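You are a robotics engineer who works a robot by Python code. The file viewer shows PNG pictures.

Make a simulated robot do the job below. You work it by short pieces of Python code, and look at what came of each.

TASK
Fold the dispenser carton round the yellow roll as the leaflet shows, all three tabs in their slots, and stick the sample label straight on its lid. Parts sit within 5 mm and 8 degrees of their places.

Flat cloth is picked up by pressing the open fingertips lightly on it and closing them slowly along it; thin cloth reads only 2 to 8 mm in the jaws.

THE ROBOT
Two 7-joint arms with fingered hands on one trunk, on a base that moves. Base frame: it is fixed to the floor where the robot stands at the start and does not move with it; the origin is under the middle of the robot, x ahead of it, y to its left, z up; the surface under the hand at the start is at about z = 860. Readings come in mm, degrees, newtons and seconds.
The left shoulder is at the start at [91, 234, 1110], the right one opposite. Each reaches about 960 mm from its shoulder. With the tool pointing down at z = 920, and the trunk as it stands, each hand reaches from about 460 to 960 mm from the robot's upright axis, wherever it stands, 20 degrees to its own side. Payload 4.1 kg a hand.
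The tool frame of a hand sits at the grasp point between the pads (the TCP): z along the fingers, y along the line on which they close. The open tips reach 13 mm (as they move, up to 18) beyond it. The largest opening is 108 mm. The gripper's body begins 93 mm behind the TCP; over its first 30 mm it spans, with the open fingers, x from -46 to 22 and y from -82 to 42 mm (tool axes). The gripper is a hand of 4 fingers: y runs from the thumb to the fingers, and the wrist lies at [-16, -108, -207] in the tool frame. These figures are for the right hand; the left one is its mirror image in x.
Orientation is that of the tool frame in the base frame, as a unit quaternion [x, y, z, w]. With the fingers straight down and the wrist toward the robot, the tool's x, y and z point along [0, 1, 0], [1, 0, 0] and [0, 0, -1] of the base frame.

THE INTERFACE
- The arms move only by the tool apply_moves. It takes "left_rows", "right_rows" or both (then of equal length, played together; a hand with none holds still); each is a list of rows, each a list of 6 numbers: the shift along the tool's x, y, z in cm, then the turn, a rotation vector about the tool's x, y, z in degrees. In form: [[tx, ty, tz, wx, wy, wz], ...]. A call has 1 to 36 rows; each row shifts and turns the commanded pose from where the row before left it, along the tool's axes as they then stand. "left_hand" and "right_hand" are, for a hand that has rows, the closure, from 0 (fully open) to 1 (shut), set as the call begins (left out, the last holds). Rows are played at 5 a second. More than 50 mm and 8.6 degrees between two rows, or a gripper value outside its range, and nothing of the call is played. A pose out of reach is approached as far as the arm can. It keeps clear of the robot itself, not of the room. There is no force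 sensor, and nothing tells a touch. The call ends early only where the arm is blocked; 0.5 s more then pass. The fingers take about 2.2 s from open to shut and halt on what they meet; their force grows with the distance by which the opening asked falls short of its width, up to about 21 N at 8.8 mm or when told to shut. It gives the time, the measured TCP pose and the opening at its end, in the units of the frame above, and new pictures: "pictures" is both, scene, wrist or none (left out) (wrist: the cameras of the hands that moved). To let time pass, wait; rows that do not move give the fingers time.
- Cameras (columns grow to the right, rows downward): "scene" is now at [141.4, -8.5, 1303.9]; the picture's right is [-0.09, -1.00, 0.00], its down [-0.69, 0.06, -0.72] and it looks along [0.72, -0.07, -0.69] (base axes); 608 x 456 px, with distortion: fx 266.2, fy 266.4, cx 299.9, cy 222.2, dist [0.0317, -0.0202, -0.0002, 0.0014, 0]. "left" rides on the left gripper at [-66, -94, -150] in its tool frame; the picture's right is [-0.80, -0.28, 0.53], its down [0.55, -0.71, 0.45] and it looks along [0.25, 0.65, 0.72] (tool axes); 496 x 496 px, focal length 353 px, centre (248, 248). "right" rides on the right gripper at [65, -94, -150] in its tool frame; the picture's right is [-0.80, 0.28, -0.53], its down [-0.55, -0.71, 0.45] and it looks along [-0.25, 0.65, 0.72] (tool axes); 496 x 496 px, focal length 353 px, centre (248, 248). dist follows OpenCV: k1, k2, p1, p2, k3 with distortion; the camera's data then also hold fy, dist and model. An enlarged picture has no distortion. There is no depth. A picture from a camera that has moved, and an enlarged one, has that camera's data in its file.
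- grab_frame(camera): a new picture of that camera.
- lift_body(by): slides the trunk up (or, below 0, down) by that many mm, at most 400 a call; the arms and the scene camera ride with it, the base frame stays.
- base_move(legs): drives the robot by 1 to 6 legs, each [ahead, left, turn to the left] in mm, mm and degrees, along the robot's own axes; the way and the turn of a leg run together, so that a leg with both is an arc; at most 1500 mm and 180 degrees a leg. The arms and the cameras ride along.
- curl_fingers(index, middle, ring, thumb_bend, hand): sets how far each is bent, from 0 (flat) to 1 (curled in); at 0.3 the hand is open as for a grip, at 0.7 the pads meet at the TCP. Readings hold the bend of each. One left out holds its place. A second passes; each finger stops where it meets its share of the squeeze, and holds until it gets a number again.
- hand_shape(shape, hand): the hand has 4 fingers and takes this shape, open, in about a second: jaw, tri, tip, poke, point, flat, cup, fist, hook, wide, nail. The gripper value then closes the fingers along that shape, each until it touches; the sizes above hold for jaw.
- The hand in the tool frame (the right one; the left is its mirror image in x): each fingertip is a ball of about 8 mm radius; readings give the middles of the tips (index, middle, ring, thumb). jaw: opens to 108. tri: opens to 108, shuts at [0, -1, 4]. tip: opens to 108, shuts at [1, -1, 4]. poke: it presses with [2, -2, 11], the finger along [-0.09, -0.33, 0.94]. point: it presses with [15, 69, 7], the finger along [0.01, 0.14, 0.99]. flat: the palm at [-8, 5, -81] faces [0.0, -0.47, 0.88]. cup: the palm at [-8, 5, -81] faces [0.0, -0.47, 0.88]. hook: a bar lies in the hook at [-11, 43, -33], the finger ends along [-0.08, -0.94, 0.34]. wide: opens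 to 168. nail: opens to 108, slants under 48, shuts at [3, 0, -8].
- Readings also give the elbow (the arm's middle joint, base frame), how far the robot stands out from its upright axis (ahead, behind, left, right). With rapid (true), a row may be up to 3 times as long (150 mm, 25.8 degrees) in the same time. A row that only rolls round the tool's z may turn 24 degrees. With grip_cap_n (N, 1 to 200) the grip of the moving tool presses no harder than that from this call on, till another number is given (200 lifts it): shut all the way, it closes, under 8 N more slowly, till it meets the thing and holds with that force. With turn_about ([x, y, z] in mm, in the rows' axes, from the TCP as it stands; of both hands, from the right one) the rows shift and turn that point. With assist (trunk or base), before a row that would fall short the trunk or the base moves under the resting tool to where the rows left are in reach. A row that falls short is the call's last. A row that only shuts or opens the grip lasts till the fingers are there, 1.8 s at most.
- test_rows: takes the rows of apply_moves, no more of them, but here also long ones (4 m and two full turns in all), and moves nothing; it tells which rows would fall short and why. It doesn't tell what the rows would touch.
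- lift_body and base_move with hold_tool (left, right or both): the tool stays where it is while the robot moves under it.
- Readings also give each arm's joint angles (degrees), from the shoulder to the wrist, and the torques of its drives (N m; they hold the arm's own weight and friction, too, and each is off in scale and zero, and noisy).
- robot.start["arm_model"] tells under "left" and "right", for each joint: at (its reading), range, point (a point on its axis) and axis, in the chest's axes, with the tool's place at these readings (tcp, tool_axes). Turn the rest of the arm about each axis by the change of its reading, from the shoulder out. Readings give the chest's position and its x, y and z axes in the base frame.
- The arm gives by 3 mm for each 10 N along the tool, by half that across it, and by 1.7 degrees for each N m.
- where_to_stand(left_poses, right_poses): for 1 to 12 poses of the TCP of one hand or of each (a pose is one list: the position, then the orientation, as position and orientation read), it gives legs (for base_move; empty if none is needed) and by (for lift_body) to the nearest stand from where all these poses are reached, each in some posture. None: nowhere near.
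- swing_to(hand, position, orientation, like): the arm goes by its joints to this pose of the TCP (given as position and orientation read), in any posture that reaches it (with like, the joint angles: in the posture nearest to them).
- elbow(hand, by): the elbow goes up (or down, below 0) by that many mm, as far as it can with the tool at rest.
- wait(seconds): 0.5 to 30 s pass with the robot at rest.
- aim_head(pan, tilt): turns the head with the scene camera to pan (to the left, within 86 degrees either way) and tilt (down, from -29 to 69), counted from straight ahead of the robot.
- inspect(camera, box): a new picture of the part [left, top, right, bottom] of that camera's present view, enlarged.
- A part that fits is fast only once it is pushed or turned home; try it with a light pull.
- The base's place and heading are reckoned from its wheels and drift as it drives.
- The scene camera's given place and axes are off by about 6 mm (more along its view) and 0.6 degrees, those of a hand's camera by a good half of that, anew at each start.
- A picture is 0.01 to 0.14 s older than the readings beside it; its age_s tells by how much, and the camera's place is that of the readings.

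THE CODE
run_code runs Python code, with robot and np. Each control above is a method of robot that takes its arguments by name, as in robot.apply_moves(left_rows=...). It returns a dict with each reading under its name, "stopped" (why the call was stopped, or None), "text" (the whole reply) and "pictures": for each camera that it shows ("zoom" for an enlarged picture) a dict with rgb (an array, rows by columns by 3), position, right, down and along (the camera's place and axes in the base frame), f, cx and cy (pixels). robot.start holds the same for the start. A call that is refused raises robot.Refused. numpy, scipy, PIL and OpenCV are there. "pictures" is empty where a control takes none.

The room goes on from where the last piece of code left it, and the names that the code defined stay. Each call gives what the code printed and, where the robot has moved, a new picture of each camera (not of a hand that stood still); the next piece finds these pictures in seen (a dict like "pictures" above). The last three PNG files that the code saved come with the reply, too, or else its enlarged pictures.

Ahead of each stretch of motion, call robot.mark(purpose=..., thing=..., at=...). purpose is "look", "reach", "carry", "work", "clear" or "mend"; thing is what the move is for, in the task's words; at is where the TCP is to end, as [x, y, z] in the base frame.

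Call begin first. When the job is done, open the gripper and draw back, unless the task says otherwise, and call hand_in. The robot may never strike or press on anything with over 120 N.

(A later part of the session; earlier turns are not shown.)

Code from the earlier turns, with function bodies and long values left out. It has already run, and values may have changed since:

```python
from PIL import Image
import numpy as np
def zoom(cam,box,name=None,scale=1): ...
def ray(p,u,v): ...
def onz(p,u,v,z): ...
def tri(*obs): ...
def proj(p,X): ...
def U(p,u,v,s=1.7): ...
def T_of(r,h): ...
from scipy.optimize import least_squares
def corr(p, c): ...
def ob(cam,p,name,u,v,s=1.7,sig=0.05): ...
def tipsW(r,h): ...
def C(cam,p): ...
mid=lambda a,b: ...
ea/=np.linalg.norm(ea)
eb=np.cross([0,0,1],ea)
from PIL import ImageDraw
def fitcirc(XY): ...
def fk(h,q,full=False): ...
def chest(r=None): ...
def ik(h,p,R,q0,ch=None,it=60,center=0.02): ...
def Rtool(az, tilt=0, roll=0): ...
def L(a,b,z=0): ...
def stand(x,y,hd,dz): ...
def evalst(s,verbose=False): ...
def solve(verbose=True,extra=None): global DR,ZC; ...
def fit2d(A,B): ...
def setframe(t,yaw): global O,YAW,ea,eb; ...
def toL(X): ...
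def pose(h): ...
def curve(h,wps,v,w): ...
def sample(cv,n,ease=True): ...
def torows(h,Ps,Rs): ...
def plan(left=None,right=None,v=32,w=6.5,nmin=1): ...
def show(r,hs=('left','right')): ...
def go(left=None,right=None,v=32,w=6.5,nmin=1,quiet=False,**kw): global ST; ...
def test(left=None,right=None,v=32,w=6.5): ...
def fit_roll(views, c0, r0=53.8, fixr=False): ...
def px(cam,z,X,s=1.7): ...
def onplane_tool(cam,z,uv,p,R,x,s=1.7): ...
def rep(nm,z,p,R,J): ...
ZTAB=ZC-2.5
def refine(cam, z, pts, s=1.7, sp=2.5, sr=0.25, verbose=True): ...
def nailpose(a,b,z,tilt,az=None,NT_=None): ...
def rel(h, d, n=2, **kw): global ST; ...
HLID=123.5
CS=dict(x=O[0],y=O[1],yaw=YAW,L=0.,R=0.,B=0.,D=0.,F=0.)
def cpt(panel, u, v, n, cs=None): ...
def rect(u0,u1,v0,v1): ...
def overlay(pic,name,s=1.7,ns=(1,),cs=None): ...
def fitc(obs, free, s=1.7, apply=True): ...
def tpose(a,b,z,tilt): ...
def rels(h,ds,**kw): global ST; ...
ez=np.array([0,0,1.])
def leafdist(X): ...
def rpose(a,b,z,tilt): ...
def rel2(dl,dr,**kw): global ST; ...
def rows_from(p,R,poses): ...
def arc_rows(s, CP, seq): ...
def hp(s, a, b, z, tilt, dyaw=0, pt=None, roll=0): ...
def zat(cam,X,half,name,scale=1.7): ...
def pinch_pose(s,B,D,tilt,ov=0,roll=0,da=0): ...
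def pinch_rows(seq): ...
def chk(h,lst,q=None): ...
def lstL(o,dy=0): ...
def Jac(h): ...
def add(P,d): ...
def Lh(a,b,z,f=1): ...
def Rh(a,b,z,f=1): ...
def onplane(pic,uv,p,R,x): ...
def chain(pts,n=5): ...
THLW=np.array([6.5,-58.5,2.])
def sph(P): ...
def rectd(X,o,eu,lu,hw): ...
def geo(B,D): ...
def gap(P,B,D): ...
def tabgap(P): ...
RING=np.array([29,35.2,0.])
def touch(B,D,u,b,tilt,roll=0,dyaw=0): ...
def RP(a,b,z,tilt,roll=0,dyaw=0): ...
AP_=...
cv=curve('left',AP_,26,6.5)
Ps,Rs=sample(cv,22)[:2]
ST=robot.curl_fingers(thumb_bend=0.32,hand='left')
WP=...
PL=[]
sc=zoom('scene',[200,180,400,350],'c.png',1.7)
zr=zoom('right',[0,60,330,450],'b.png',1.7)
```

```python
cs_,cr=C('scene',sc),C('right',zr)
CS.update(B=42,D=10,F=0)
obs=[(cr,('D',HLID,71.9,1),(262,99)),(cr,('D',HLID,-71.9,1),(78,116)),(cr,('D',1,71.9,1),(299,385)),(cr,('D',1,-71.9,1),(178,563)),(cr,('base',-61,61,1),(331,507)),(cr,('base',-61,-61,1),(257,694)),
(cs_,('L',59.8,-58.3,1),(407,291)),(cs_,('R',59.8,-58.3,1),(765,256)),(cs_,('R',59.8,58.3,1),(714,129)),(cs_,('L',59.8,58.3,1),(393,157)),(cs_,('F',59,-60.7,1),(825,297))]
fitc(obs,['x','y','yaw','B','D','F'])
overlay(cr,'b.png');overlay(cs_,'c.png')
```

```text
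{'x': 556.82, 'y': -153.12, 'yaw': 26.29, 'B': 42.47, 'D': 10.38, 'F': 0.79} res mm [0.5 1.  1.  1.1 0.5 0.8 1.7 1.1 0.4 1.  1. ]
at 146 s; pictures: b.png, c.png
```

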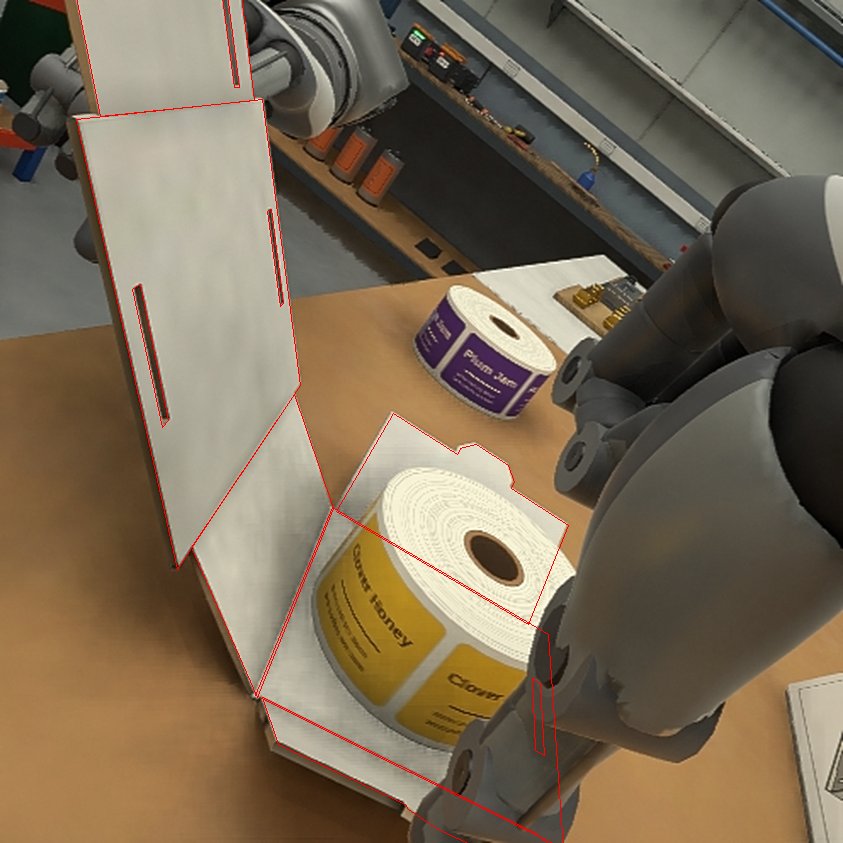

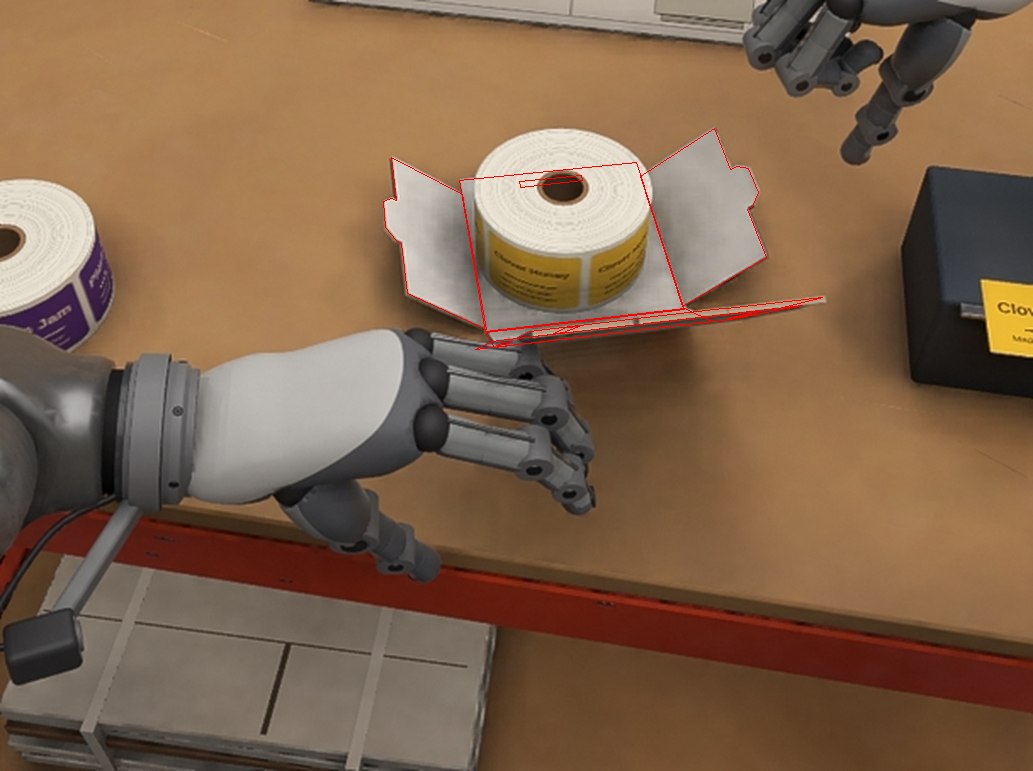

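```python
CS.update(x=557.6,y=-152.2,yaw=25.8);setframe([CS['x'],CS['y']],CS['yaw'])
WP=[(51,17,91,38,42,0),(61,25,91,36,42,-4),(71,33,94,37,42,-7),(80,42,99,41,41,-8),(86,51,102,48,40,-6)]
PL=[]
for w in WP:
    P,X=touch(*w);PL.append(P);g=gap(P,*w[:2])
    print(w,'tip',np.round(X),'contact',g[1],np.round(g[2:]),'thumb',np.round(toL(P[0]+P[1]@THLW)))
robot.mark(purpose='work',thing='carton back and lid',at=[float(x) for x in PL[-1][0]])
r=go(left=PL,v=16)
sc=zoom('scene',[220,160,400,300],'c.png',1.7)
zr=zoom('right',[40,120,380,490],'b.png',1.7)
zl=zoom('left',[160,160,496,496],'a.png',1.7)
```

```text
(51, 17, 91, 38, 42, 0) tip [-159.    0.  123.] contact 9 [131.  56.] thumb [-181.  106.   59.]
(61, 25, 91, 36, 42, -4) tip [-108.    0.  145.] contact 9 [134.  54.] thumb [-126.  104.   79.]
(71, 33, 94, 37, 42, -7) tip [-67.   0. 153.] contact 0 [94. 37.] thumb [-82. 105.  86.]
(80, 42, 99, 41, 41, -8) tip [-27.   0. 150.] contact 0 [99. 41.] thumb [-41. 110.  85.]
(86, 51, 102, 48, 40, -6) tip [  3.   0. 139.] contact 0 [102.  48.] thumb [-13. 118.  75.]
t 149.9 stopped: None
left [502.7 -93.9 974.7] L [-24.05  76.38 113.4 ] open 80.1 fingers q [40.4, 33.4, -28.4, 100.6, 102.5, -54.1, -51.6] elbow [85.4, 170.5, 990.1]
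   tips L [[-34.2, 47.5, 132.7], [-16.6, 47.1, 132.8], [-1.2, 45.4, 141.6], [-13.1, 121.3, 75.2]] tool [[-8.0, 35.2, 2.9], [9.5, 34.3, 4.4], [25.8, 40.1, 0.0], [6.7, -59.6, 1.5]]
   err left [-1.15  1.02  0.2 ] [ 0.37  0.06 -0.1 ] rows 16
at 150 s; pictures: scene, left, c.png, b.png, a.png
```

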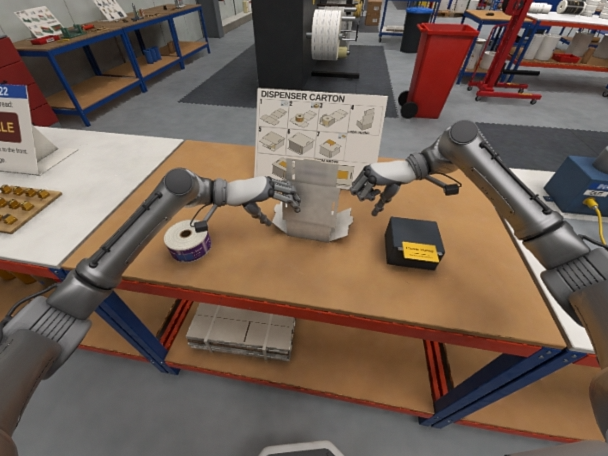

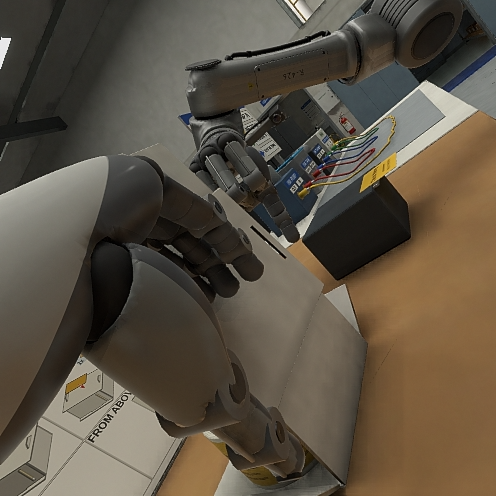

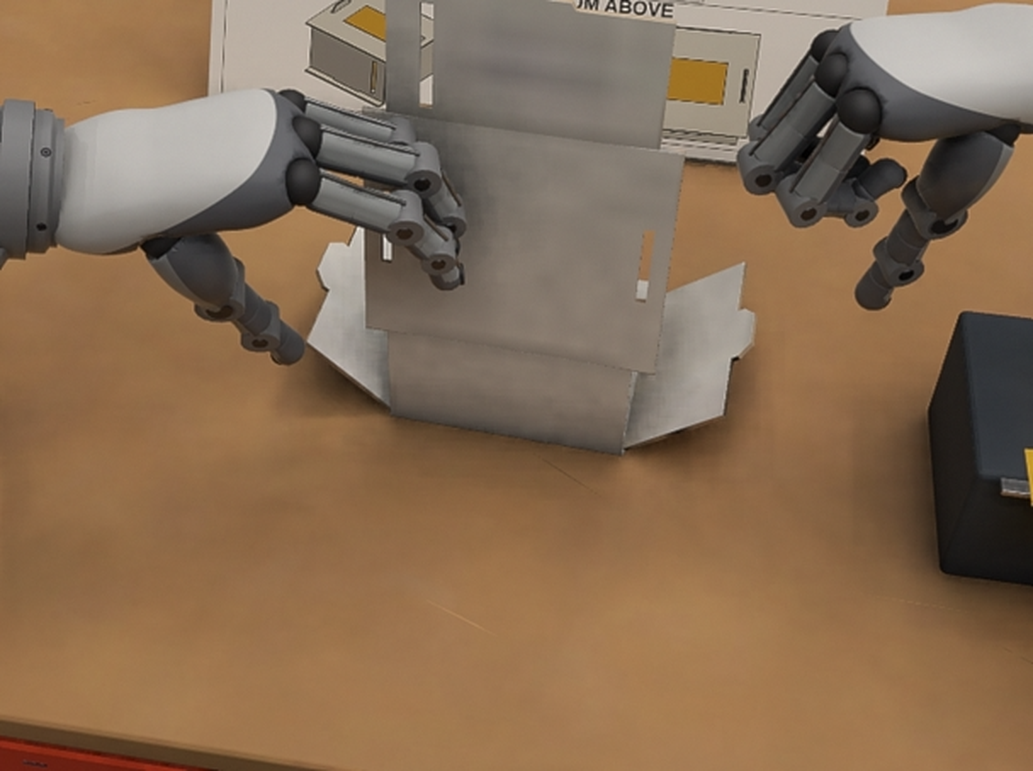

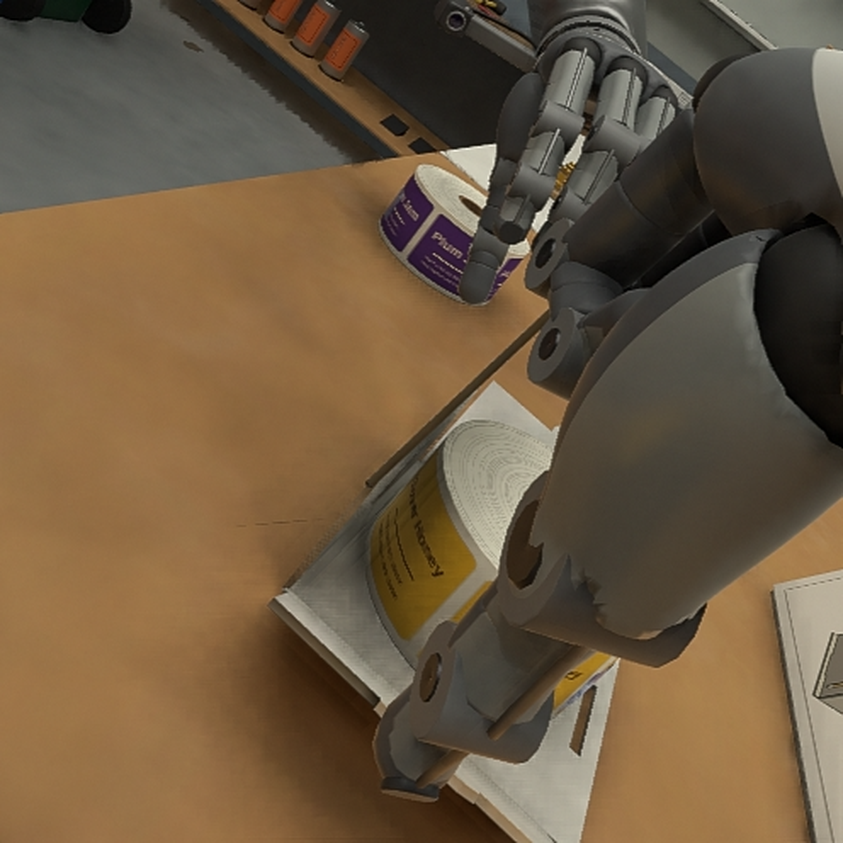

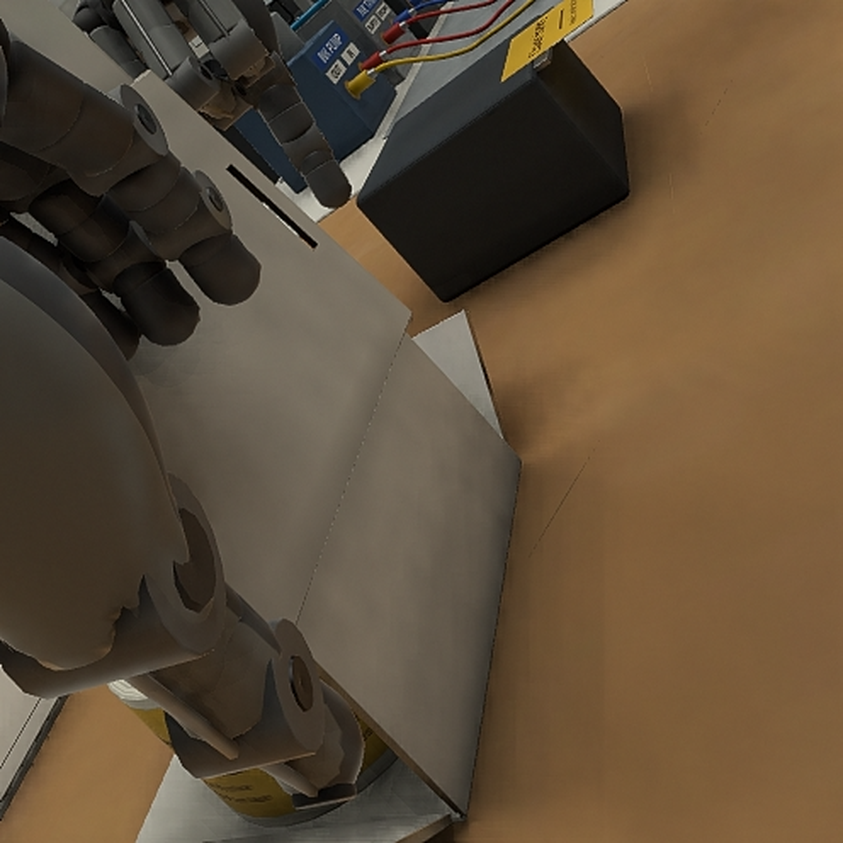

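```python
cs_,cr,cl=C('scene',sc),C('right',zr),C('left',zl)
CS.update(B=88,D=40,F=0,yaw=13)
obs=[(cs_,('B',0,61,-1),(391,414)),(cs_,('B',0,-61,-1),(622,454)),(cs_,('D',0,71.9,-1),(366,326)),(cs_,('D',0,-71.9,-1),(656,374)),(cs_,('D',HLID,-71.9,-1),(686,156)),
(cs_,('R',59.8,-58.3,1),(724,411)),(cs_,('R',59.8,58.3,1),(743,262)),(cs_,('L',59.8,-58.3,1),(308,340)),
(cl,('B',0,61,-1),(467,817)),(cl,('B',0,-61,-1),(521,462)),(cl,('D',0,-71.9,-1),(411,315)),(cl,('D',HLID,-71.9,-1),(148,69)),(cl,('R',59.8,-58.3,1),(463,312)),
(cr,('D',0,-71.9,-1),(365,483)),(cr,('L',59.8,-58.3,1),(495,382))]
fitc(obs,['x','y','yaw','B','D','L','R'])
overlay(cr,'b.png',ns=(-1,));overlay(cs_,'c.png',ns=(-1,));overlay(cl,'a.png',ns=(-1,))
show(ST)
```

```text
{'x': 599.98, 'y': -143.39, 'yaw': 4.77, 'B': 89.43, 'D': 6.35, 'L': 42.6, 'R': 38.44} res mm [1.  0.8 1.3 1.  1.1 1.5 0.7 0.6 0.5 0.7 0.6 0.7 1.  1.8 1.1]
t 149.9 stopped: None
left [502.7 -93.9 974.7] L [-92.83  57.41 113.4 ] open 80.1 fingers q [40.4, 33.4, -28.4, 100.6, 102.5, -54.1, -51.6] elbow [85.4, 170.5, 990.1]
   tips L [[-91.9, 26.8, 132.7], [-75.4, 32.8, 132.8], [-60.4, 36.7, 141.6], [-98.7, 103.3, 75.2]] tool [[-8.0, 35.2, 2.9], [9.5, 34.3, 4.4], [25.8, 40.1, 0.0], [6.7, -59.6, 1.5]]
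right [ 565.2 -266.8  988.9] L [ -44.93 -120.09  127.6 ] open 70.7 fingers q [41.2, 48.4, -20.2, 91.8, 118.5, -77.2, -58.3] elbow [408.5, -662.6, 1052.3]
   tips L [[-38.6, -156.3, 177.9], [-26.5, -144.2, 169.9], [-6.3, -144.9, 175.4], [-19.9, -165.5, 96.0]] tool [[6.8, -6.3, -61.6], [-8.8, -4.2, -51.1], [-27.5, -8.2, -59.8], [-7.3, -60.2, 1.9]]
at 150 s; pictures: b.png, c.png, a.png
```

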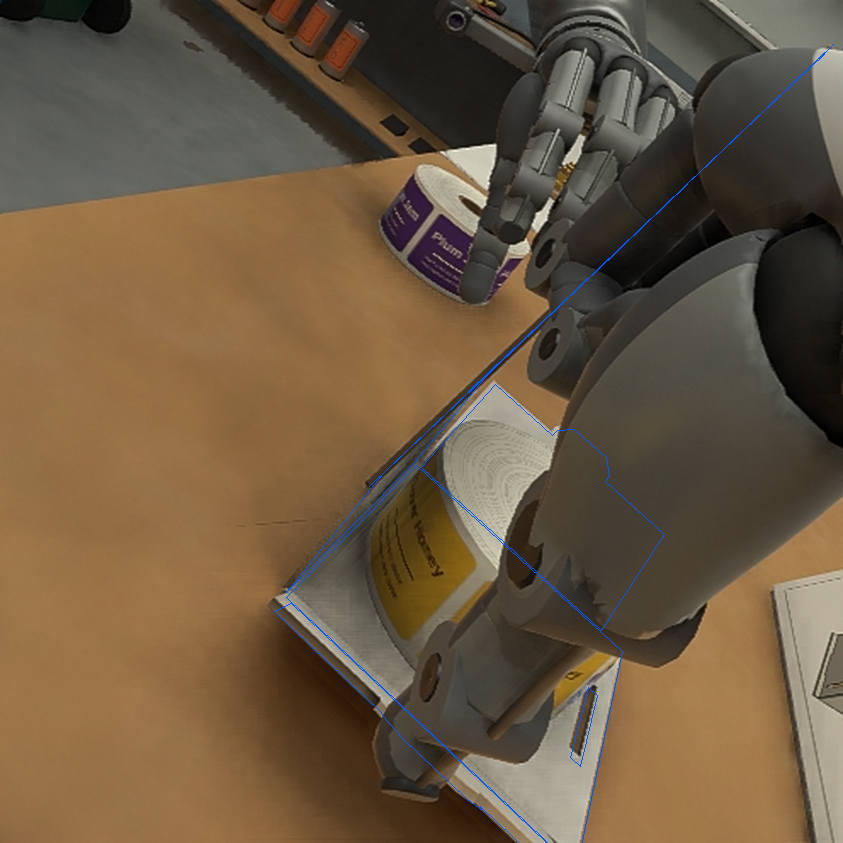

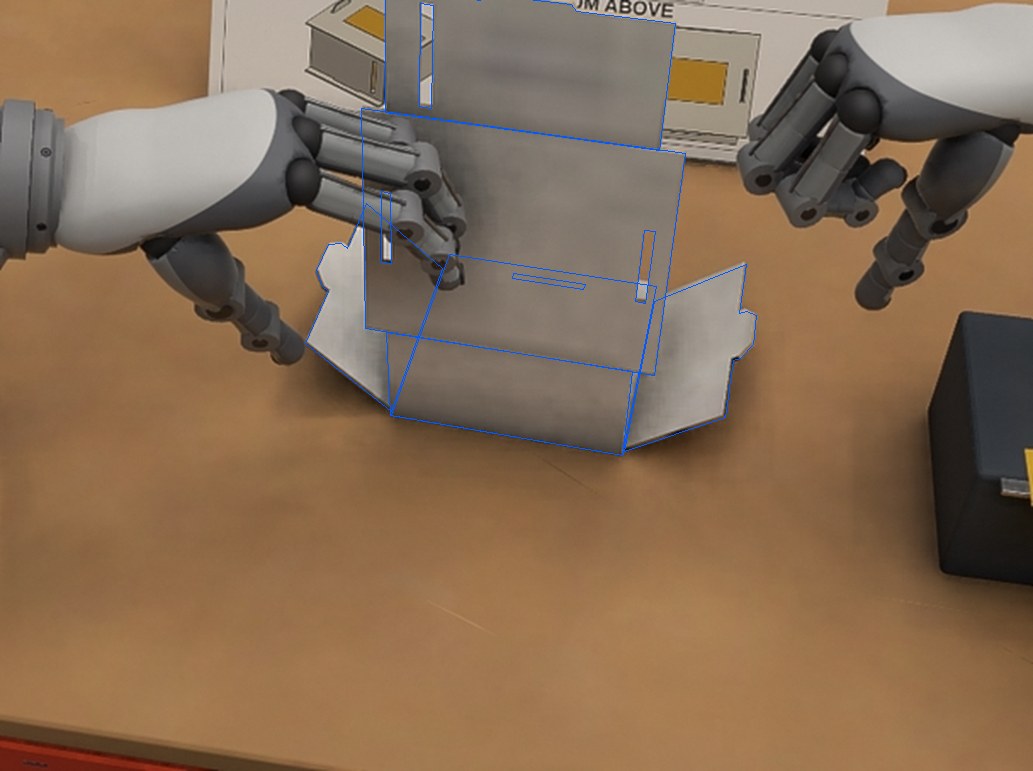

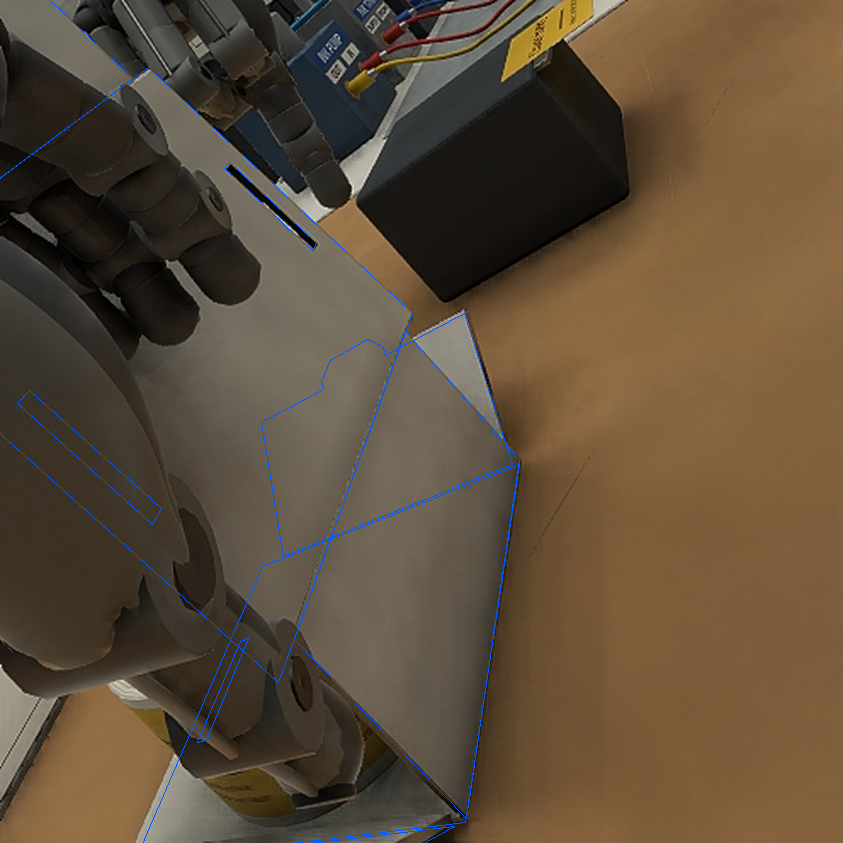

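```python
print(ST['left_joint torques'])
z1=zat('right',cpt('D',0,-66,0),75,'a.png')
z2=zat('left',cpt('D',20,-70,0),110,'b.png')
z3=zat('scene',cpt('D',60,0,0),52,'c.png')
```

```text
[21.41, 4.9, 9.15, 6.46, -0.14, 0.93, 0.13]
at 150 s; pictures: a.png, b.png, c.png
```

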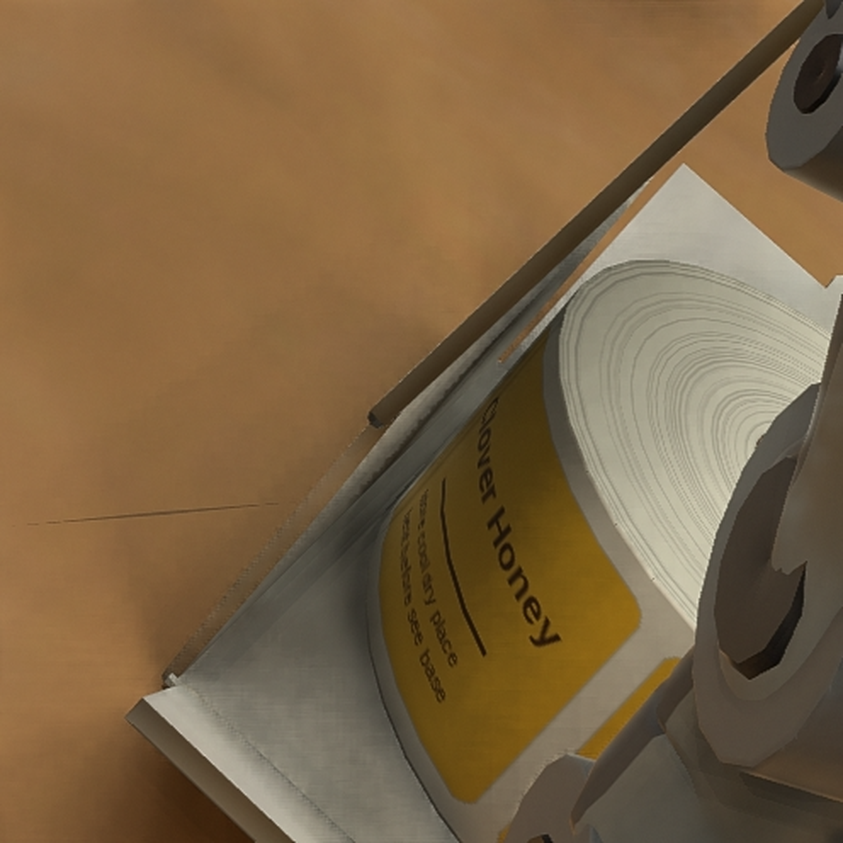

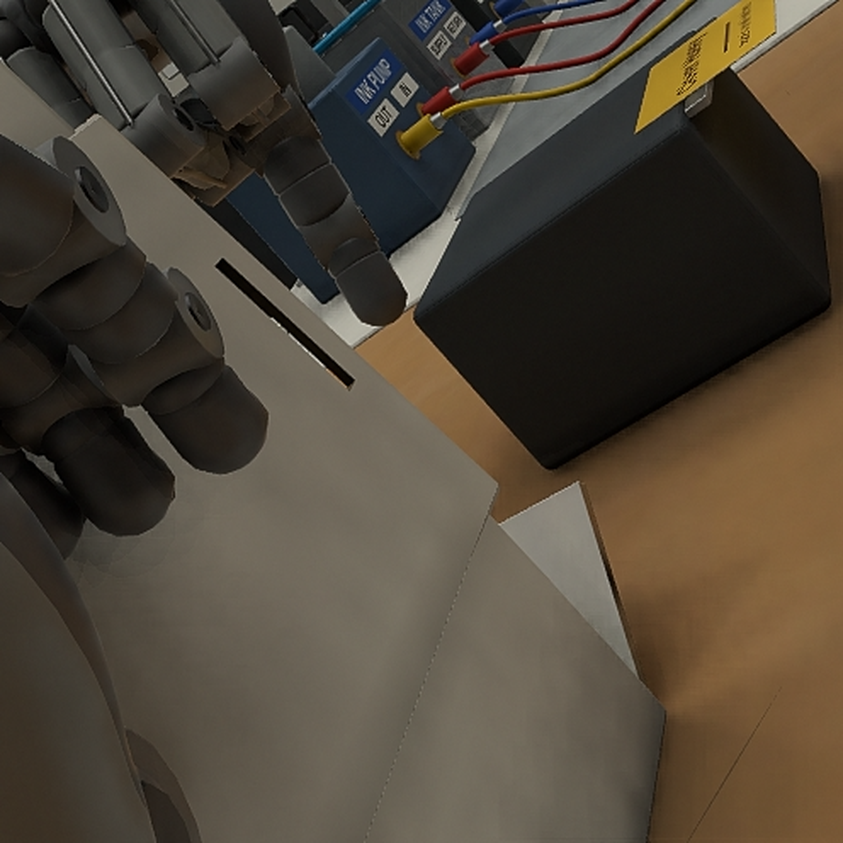

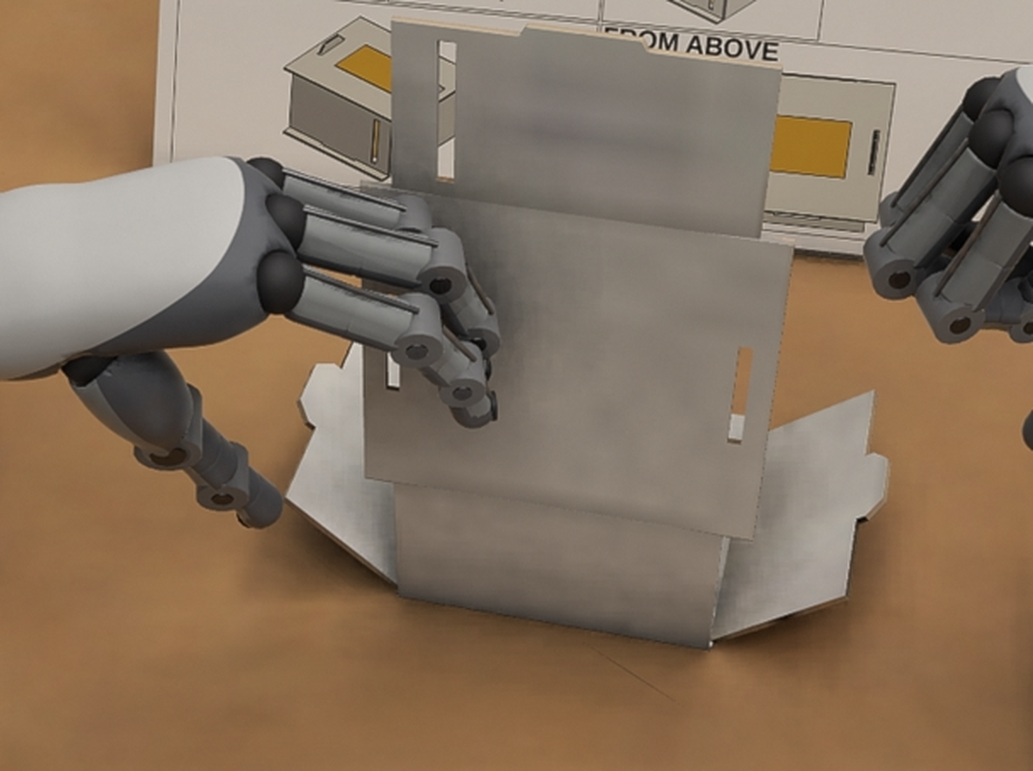

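```python
c1,c2,c3=C('right',z1),C('left',z2),C('scene',z3)
obs=[(c1,('B',0,-61,0),(170,681)),(c1,('D',0,-71.9,0),(375,420)),
(c2,('D',0,-71.9,-1),(497,485)),(c2,('B',0,-61,-1),(666,712)),(c2,('D',HLID,-71.9,-1),(98,115)),(c2,('D',81.6,-63.3,-1),(223,258)),(c2,('D',41.8,-63.3,-1),(354,381)),
(c3,('B',0,61,-1),(398,596)),(c3,('B',0,-61,-1),(710,648)),(c3,('D',0,71.9,-1),(365,477)),(c3,('D',0,-71.9,-1),(754,540)),(c3,('D',HLID,-71.9,-1),(795,245)),(c3,('D',HLID,71.9,-1),(360,185)),(c3,('F',59,-60.7,-1),(780,70)),(c3,('F',59,60.7,-1),(393,22))]
fitc(obs,['x','y','yaw','B','D','F'])
for k,v in {'hinge B':[(c1,170,681),(c2,666,712),(c3,710,648)],'hinge D':[(c1,375,420),(c2,497,485),(c3,754,540)],'lid FR':[(c2,98,115),(c3,795,245)]}.items():
    X,e=tri(*[U(*o) for o in v]);print(k,np.round(toL(X),1),np.round(e,1))
print('lid edge from right cam at b=-71.9');
for uv in [(375,420),(600,208),(815,5)]:
    o,d=ray(*U(c1,*uv));X=o+d*((L(0,-71.9,0)-o)@eb)/(d@eb);print(np.round(toL(X),1))
# roll top rim from right cam
rim=[(553,400),(558,320),(595,275),(660,261),(740,280),(815,318),(585,490),(640,560),(690,620)]
Pt=np.array([toL(onz(*U(c1,*uv),ZTAB+55.8)) for uv in rim])
f=lambda x:np.hypot(Pt[:,0]-x[0],Pt[:,1]-x[1])-53.5
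s=least_squares(f,[0,0]);print('roll',s.x,np.round(s.fun,1))
# gravity model of wrist from free readings
data=[([38.9,37.6,-48.8,121.0,72.6,-60.4,-19.2],[17.57,3.36,10.08,5.96,-0.65,0.81,0.11]),([43.3,37.6,-43.4,120.5,80.1,-60.0,-19.0],[18.54,2.44,9.91,5.2,-0.56,0.98,0.07]),([45.1,45.0,-38.3,110.1,85.3,-61.0,-22.6],[21.26,5.49,11.32,5.37,-0.44,0.81,0.18])]
def gtorque(q,m,c):
    P_,Rt,pts,axs=fk('left',np.array(q,float),True);X=P_+Rt@c
    return np.array([np.cross((X-pts[j])/1000,[0,0,9.81*m])@axs[j] for j in (4,5,6)])
for q,t in data+[(ST['left_joint angles'],ST['left_joint torques'])]:
    print(t[4:],np.round(gtorque(q,1.0,np.array([8,-45,-125.])),2))
print(np.round(Jac('left')[4:],3))
```

```text
{'x': 599.68, 'y': -143.69, 'yaw': 4.4, 'B': 89.8, 'D': 6.19, 'F': -0.79} res mm [1.2 1.4 0.7 0.4 1.2 0.7 0.3 0.3 1.4 0.5 1.2 0.3 0.9 0.4 0.8]
hinge B [-61.8 -61.    1.5] [0.3 0.6 0.8]
hinge D [-62.1 -72.2  63.3] [0.4 0.2 0.4]
lid FR [-48.9 -72.  184.6] [0.1 0.1]
lid edge from right cam at b=-71.9
[-62.5 -71.9  62.9]
[-57.9 -71.9 105.7]
[-54.1 -71.9 142.6]
roll [-4.28  6.39] [ 1.1 -0.5 -1.3 -0.9  0.3  1.8  2.  -0.3 -0.6]
[-0.65, 0.81, 0.11] [-0.3   0.72  0.06]
[-0.56, 0.98, 0.07] [-0.27  0.78  0.07]
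[-0.44, 0.81, 0.18] [-0.24  0.72  0.06]
[-0.14, 0.93, 0.13] [0.25 0.69 0.08]
[[-0.13 -0.16  0.09]
 [ 0.18 -0.    0.15]
 [-0.04 -0.02  0.01]]
at 150 s; pictures: none, as the robot has not moved
```

```python
z4=zat('right',L(-52,-10,30),55,'a.png')
z5=zat('left',L(-35,45,8),80,'b.png')
c4,c5=C('right',z4),C('left',z5)
def drawroll(pic,name,a,b,s=1.7):
    im=Image.open(name);d=ImageDraw.Draw(im)
    for z in (2.5,55.8):
        uv=(proj(pic,[L(a+53.5*np.cos(t),b+53.5*np.sin(t),z) for t in np.linspace(0,2*np.pi,73)])+.5)*s-.5
        for u,v in uv: d.ellipse([u-1.5,v-1.5,u+1.5,v+1.5],fill=(255,0,0))
    for seg in ([cpt('B',0,-61,1),cpt('B',0,61,1)],[cpt('B',54.5,-61,1),cpt('B',54.5,61,1)],[cpt('B',0,-61,1),cpt('B',61,-61,1)]):
        uv=(proj(pic,seg)+.5)*s-.5;d.line([tuple(x) for x in uv],fill=(0,90,255))
    im.save(name)
drawroll(c4,'a.png',0,5.6);drawroll(c5,'b.png',0,5.6)
```

```text
at 150 s; pictures: a.png, b.png
```

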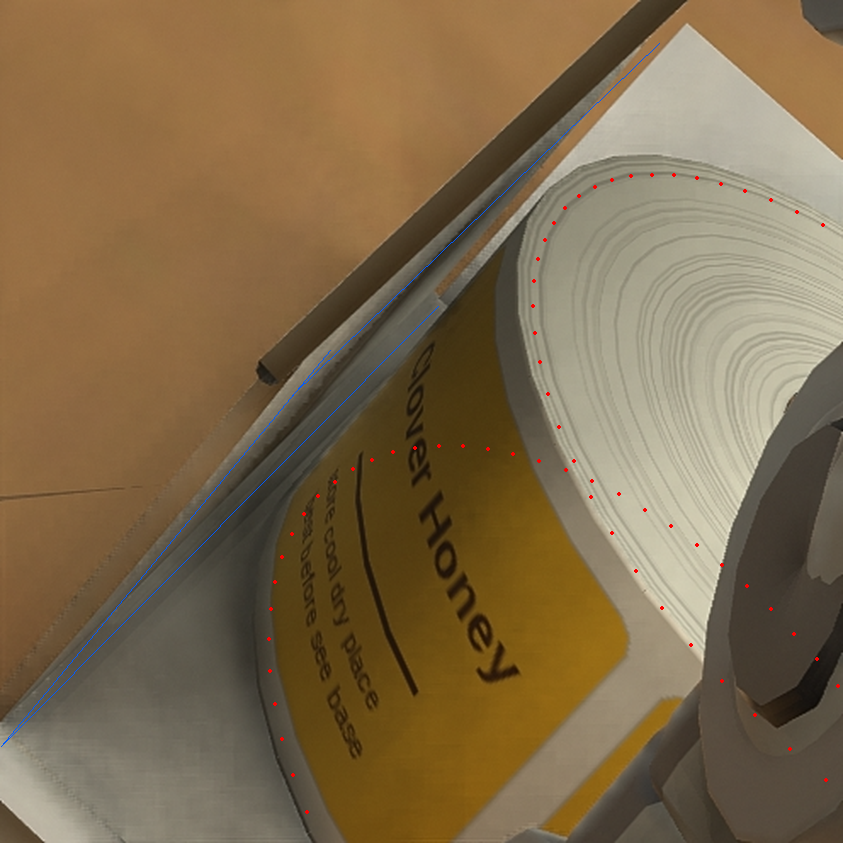

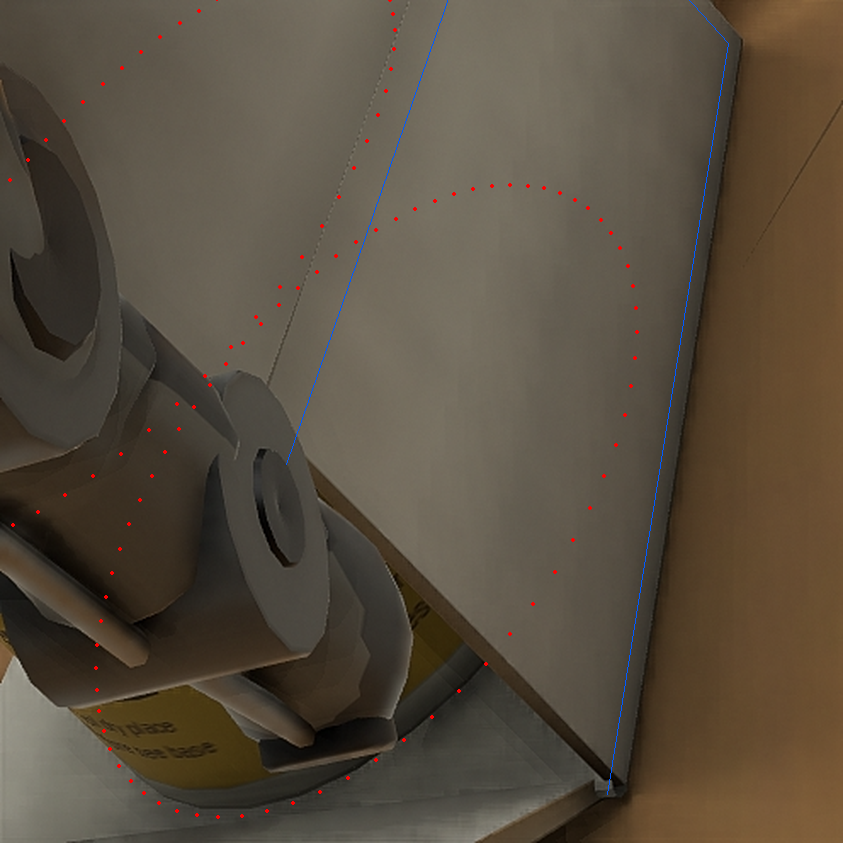

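```python
THO=np.array([-7.3,-60.2,1.9])
def RT(a,b,z,tilt,roll=0,dyaw=0): return hp(-1,a,b,z,tilt,pt=THO,roll=roll,dyaw=dyaw)
SPR=np.array(chain([(THO,8),((-3,-61,-22),10),((0,-53,-55),13),((0,-45,-90),16)])+sum([chain([((x,-6,-60),8),((x,-6,-47),9.5),((x,20,-40+dz),11),((x,32,-87),10.5)]) for x,dz in ((8,0),(-10,3),(-28,0))],[])+chain([((3,15,-100),22),((-3,-55,-135),28)])+chain([((-28,15,-100),22),((-22,-55,-135),28)]))
def gapR(P,B,D,Fa=0):
    X=toL(SPR[:,:3]@P[1].T+P[0]);r=SPR[:,3];o,eu,no=geo(B,D)
    d=np.minimum(rectd(X,o,eu,HLID,71.9),rectd(X,o+eu*HLID,eu,62,60.7))-r
    return round(d.min(),1),d.argmin()
PB=RT(22,-30,64,38,28,0)
print([ (D,gapR(PB,90,D)) for D in (6,20,30,35,40,45)])
chk('right',[('press',PB)])
Rp=[RT(15,-140,104,34,14),RT(24,-70,100,38,26),RT(22,-34,82,38,28),RT(22,-30,68,38,28)]
print([gapR(P,90,6) for P in Rp])
pl,Rl=pose('left');o,eu,no=geo(89.8,6.2)
euw=eu[0]*ea+eu[2]*ez
Lp=[(pl+18*euw-3*eb,Rl),(pl+36*euw-7*eb,Rl)]
print([gap(P,89.8,6.2) for P in [(pl,Rl)]+Lp])
test(left=Lp,right=Rp,v=20)
```

```text
[(6, (np.float64(73.1), np.int64(0))), (20, (np.float64(61.1), np.int64(61))), (30, (np.float64(33.2), np.int64(60))), (35, (np.float64(18.3), np.int64(60))), (40, (np.float64(3.0), np.int64(60))), (45, (np.float64(-12.4), np.int64(60)))]
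right press [ 48.  26. -13.  67. 102. -70. -35.] 0.0 0.0 elb [-212. -352.  152.] wrist [  93. -196.  179.] cam [   5. -150.  185.]
[(np.float64(59.7), np.int64(24)), (np.float64(71.4), np.int64(0)), (np.float64(71.3), np.int64(0)), (np.float64(72.7), np.int64(0))]
[(np.float64(-4.051934850038687), np.int64(0), np.float64(76.00710955197677), np.float64(41.56238635631502)), (np.float64(-4.051934850038684), np.int64(0), np.float64(94.00710955197678), np.float64(38.56238635631501)), (np.float64(-4.051934850038744), np.int64(0), np.float64(112.00710955197678), np.float64(34.562386356315))]
12 every row is in reach
left fingertips at the last pose, as now bent (base frame): [[512.0, -131.0, 1028.0], [528.0, -124.0, 1030.0], [540.0, -116.0, 1034.0], [499.0, -56.0, 971.0]]
right fingertips at the last pose, as now bent (base frame): [[653.0, -167.0, 1008.0], [663.0, -157.0, 995.0], [681.0, -165.0, 990.0], [626.0, -173.0, 928.0]]
at 150 s; pictures: scene
```

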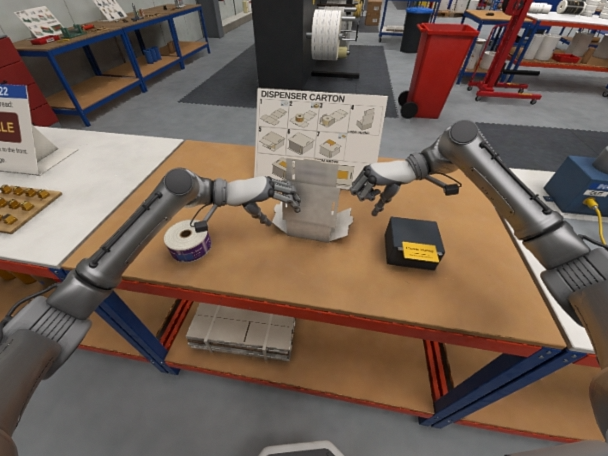

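```python
Lp=[(pl+18*euw-3*eb-2*ea,Rl),(pl+36*euw-7*eb-2.5*ea,Rl)]
robot.mark(purpose='reach',thing='yellow roll',at=[float(x) for x in PB[0]])
r=go(left=Lp,right=Rp,v=20)
t0=np.array(ST['right_joint torques'])
zt=toL(tipsW(ST,'right'))[3,2];d=(zt-60.5)/3
r=rel2(None,[-ez*d]*3+[0*ez])
print(np.linalg.lstsq(Jac('right'),np.array(ST['right_joint torques'])-t0,rcond=None)[0])
z1=zat('right',L(-20,-30,50),130,'a.png')
z3=zat('scene',cpt('D',60,0,0),56,'c.png')
```

```text
t 153.0 stopped: None
left [ 505.1  -99.7 1009.9] L [-90.92  51.12 148.6 ] open 80.1 fingers q [42.9, 34.3, -28.2, 103.1, 101.2, -53.7, -46.3] elbow [94.0, 178.9, 1004.6]
   tips L [[-89.8, 20.4, 167.8], [-73.3, 26.6, 167.9], [-56.1, 38.5, 172.8], [-97.2, 97.0, 110.4]] tool [[-8.0, 35.2, 2.9], [9.5, 34.3, 4.4], [30.3, 32.3, -0.8], [6.7, -59.6, 1.5]]
right [ 635.6 -125.   966.5] L [ 37.25  15.88 105.2 ] open 70.6 fingers q [51.1, 32.3, -25.1, 66.8, 114.4, -62.9, -37.8] elbow [432.0, -537.5, 1045.2]
   tips L [[52.2, -27.0, 147.9], [62.7, -18.8, 134.4], [81.3, -27.3, 129.6], [25.9, -30.4, 67.6]] tool [[6.8, -6.3, -61.6], [-8.8, -4.2, -51.1], [-27.5, -8.2, -59.8], [-7.3, -60.2, 1.9]]
   err left [ 0.6   1.08 -0.6 ] [ 0.08  0.13 -0.02] rows 12
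   err right [ 3.61 -0.11 -0.27] [ 0.06 -0.27  0.2 ] rows 12
t 154.4 stopped: None
right [ 635.7 -125.8  963.3] L [ 37.29  15.07 102.  ] open 69.6 fingers q [51.6, 32.3, -25.7, 66.1, 113.8, -63.2, -37.1] elbow [432.5, -534.4, 1045.6]
   tips L [[52.3, -27.0, 145.4], [62.8, -19.1, 131.8], [81.4, -27.7, 127.0], [25.1, -30.6, 65.7]] tool [[6.8, -6.3, -61.6], [-8.8, -4.2, -51.1], [-27.5, -8.2, -59.8], [-6.7, -59.2, 2.7]]
[ 2.3   2.89 -9.3 ]
at 154 s; pictures: scene, right, left, a.png, c.png
```

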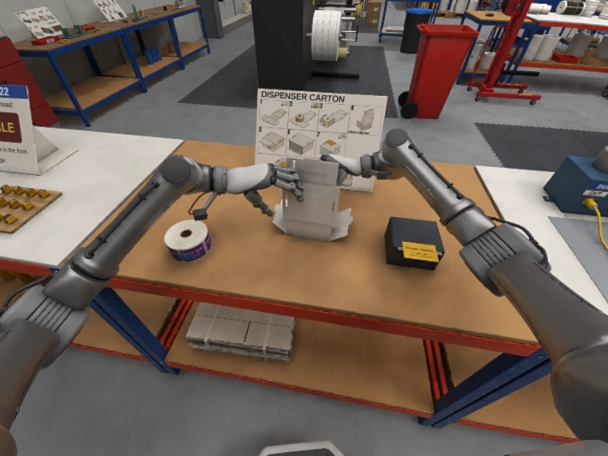

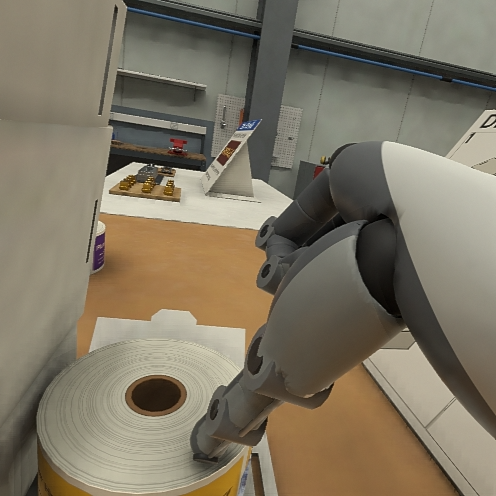

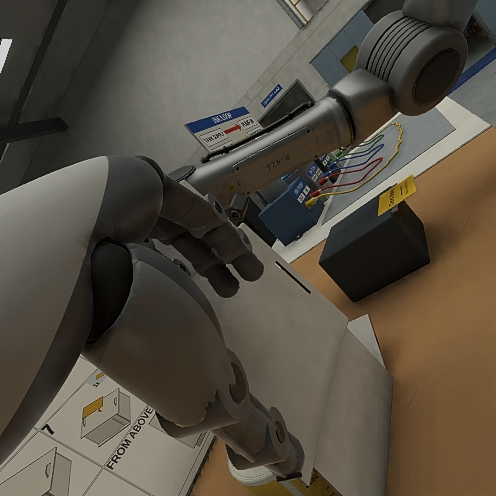

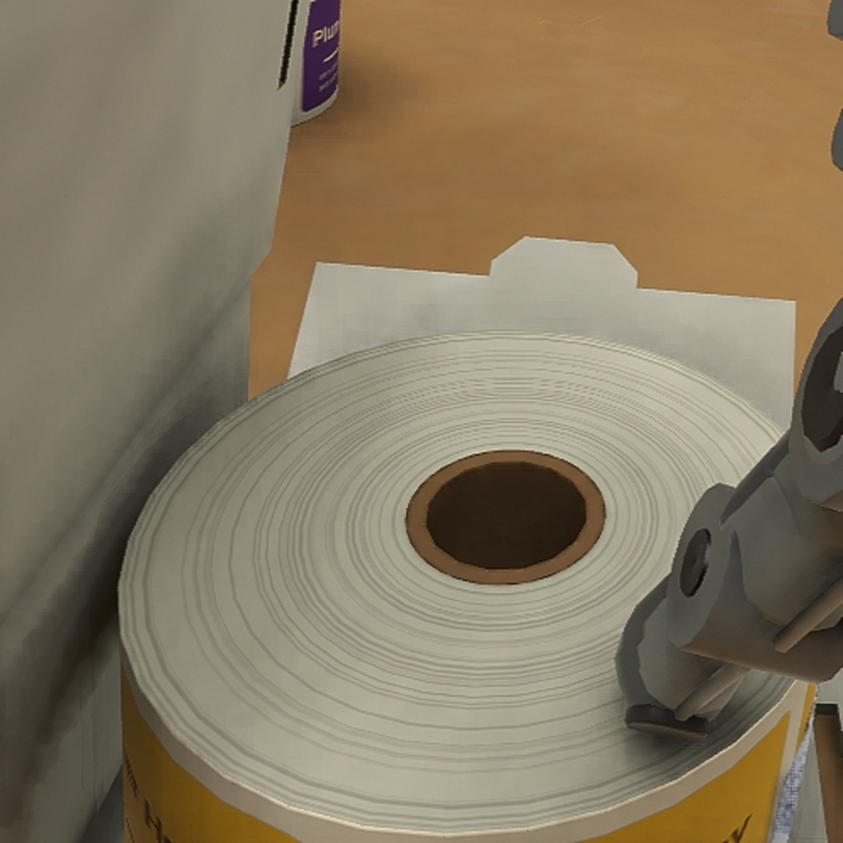

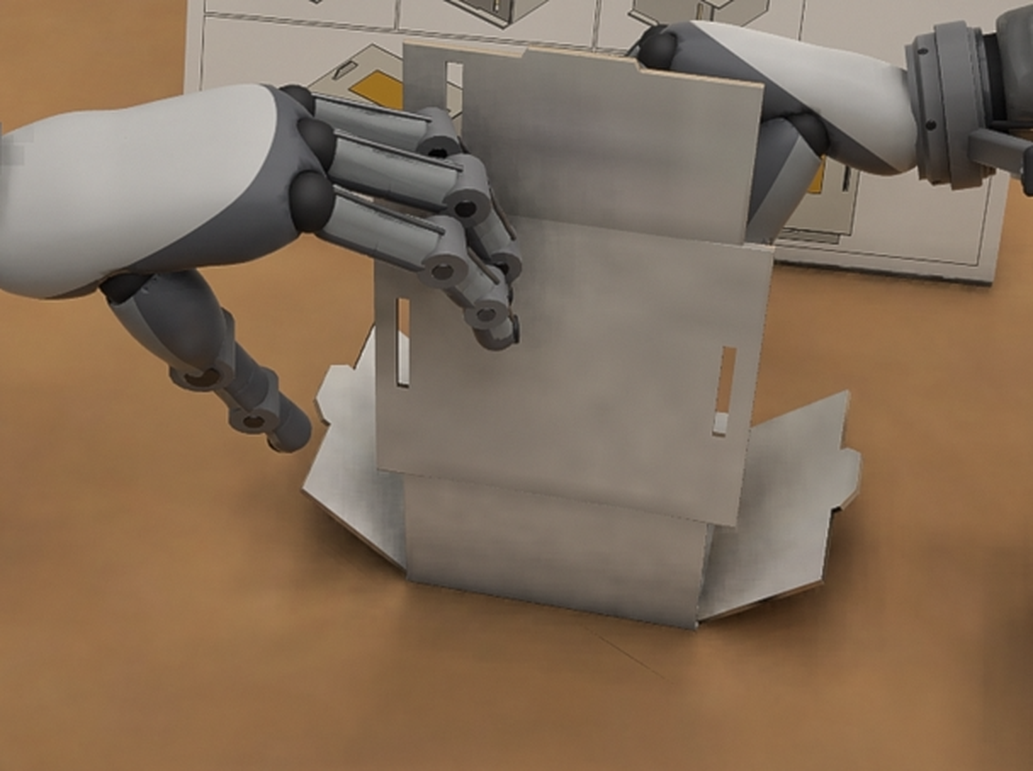

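```python
def lidtip(D,u,b,B=90,n=9.25):
    o,eu,no=geo(B,D);X=o+eu*u+no*n;return L(X[0],b,X[2])
pl,Rl=pose('left');T0=pl+Rl@RING;print(toL(T0))
t0=np.array(ST['left_joint torques'])
Lp=[(lidtip(D,u,34)-Rl@RING,Rl) for D,u in ((11,111),(16,109.5),(22,108))]
robot.mark(purpose='work',thing='carton lid',at=[float(x) for x in Lp[-1][0]])
r=go(left=Lp,v=7)
print(t0,ST['left_joint torques'])
z1=zat('right',L(-20,-30,50),130,'a.png')
z2=zat('left',cpt('D',20,-70,0),130,'b.png')
z3=zat('scene',cpt('D',60,0,0),56,'c.png')
```

```text
[-57.66  33.74 173.93]
t 156.8 stopped: None
left [ 533.9  -99.1 1000.8] L [-62.16  49.51 139.5 ] open 80.1 fingers q [45.5, 31.2, -28.2, 95.5, 102.5, -55.4, -50.8] elbow [116.4, 161.9, 1009.8]
   tips L [[-61.0, 18.9, 158.8], [-44.6, 25.1, 158.9], [-26.2, 33.9, 166.4], [-68.5, 95.2, 101.2]] tool [[-8.0, 35.2, 2.9], [9.5, 34.3, 4.4], [30.5, 36.5, -0.6], [6.7, -59.6, 1.5]]
   err left [ 1.47  0.05 -1.22] [0. 0. 0.] rows 6
[21.95  3.84 10.31  5.63 -0.21  1.07  0.16] [22.5, 4.56, 9.7, 6.53, -0.12, 1.09, 0.19]
at 157 s; pictures: scene, left, a.png, b.png, c.png
```

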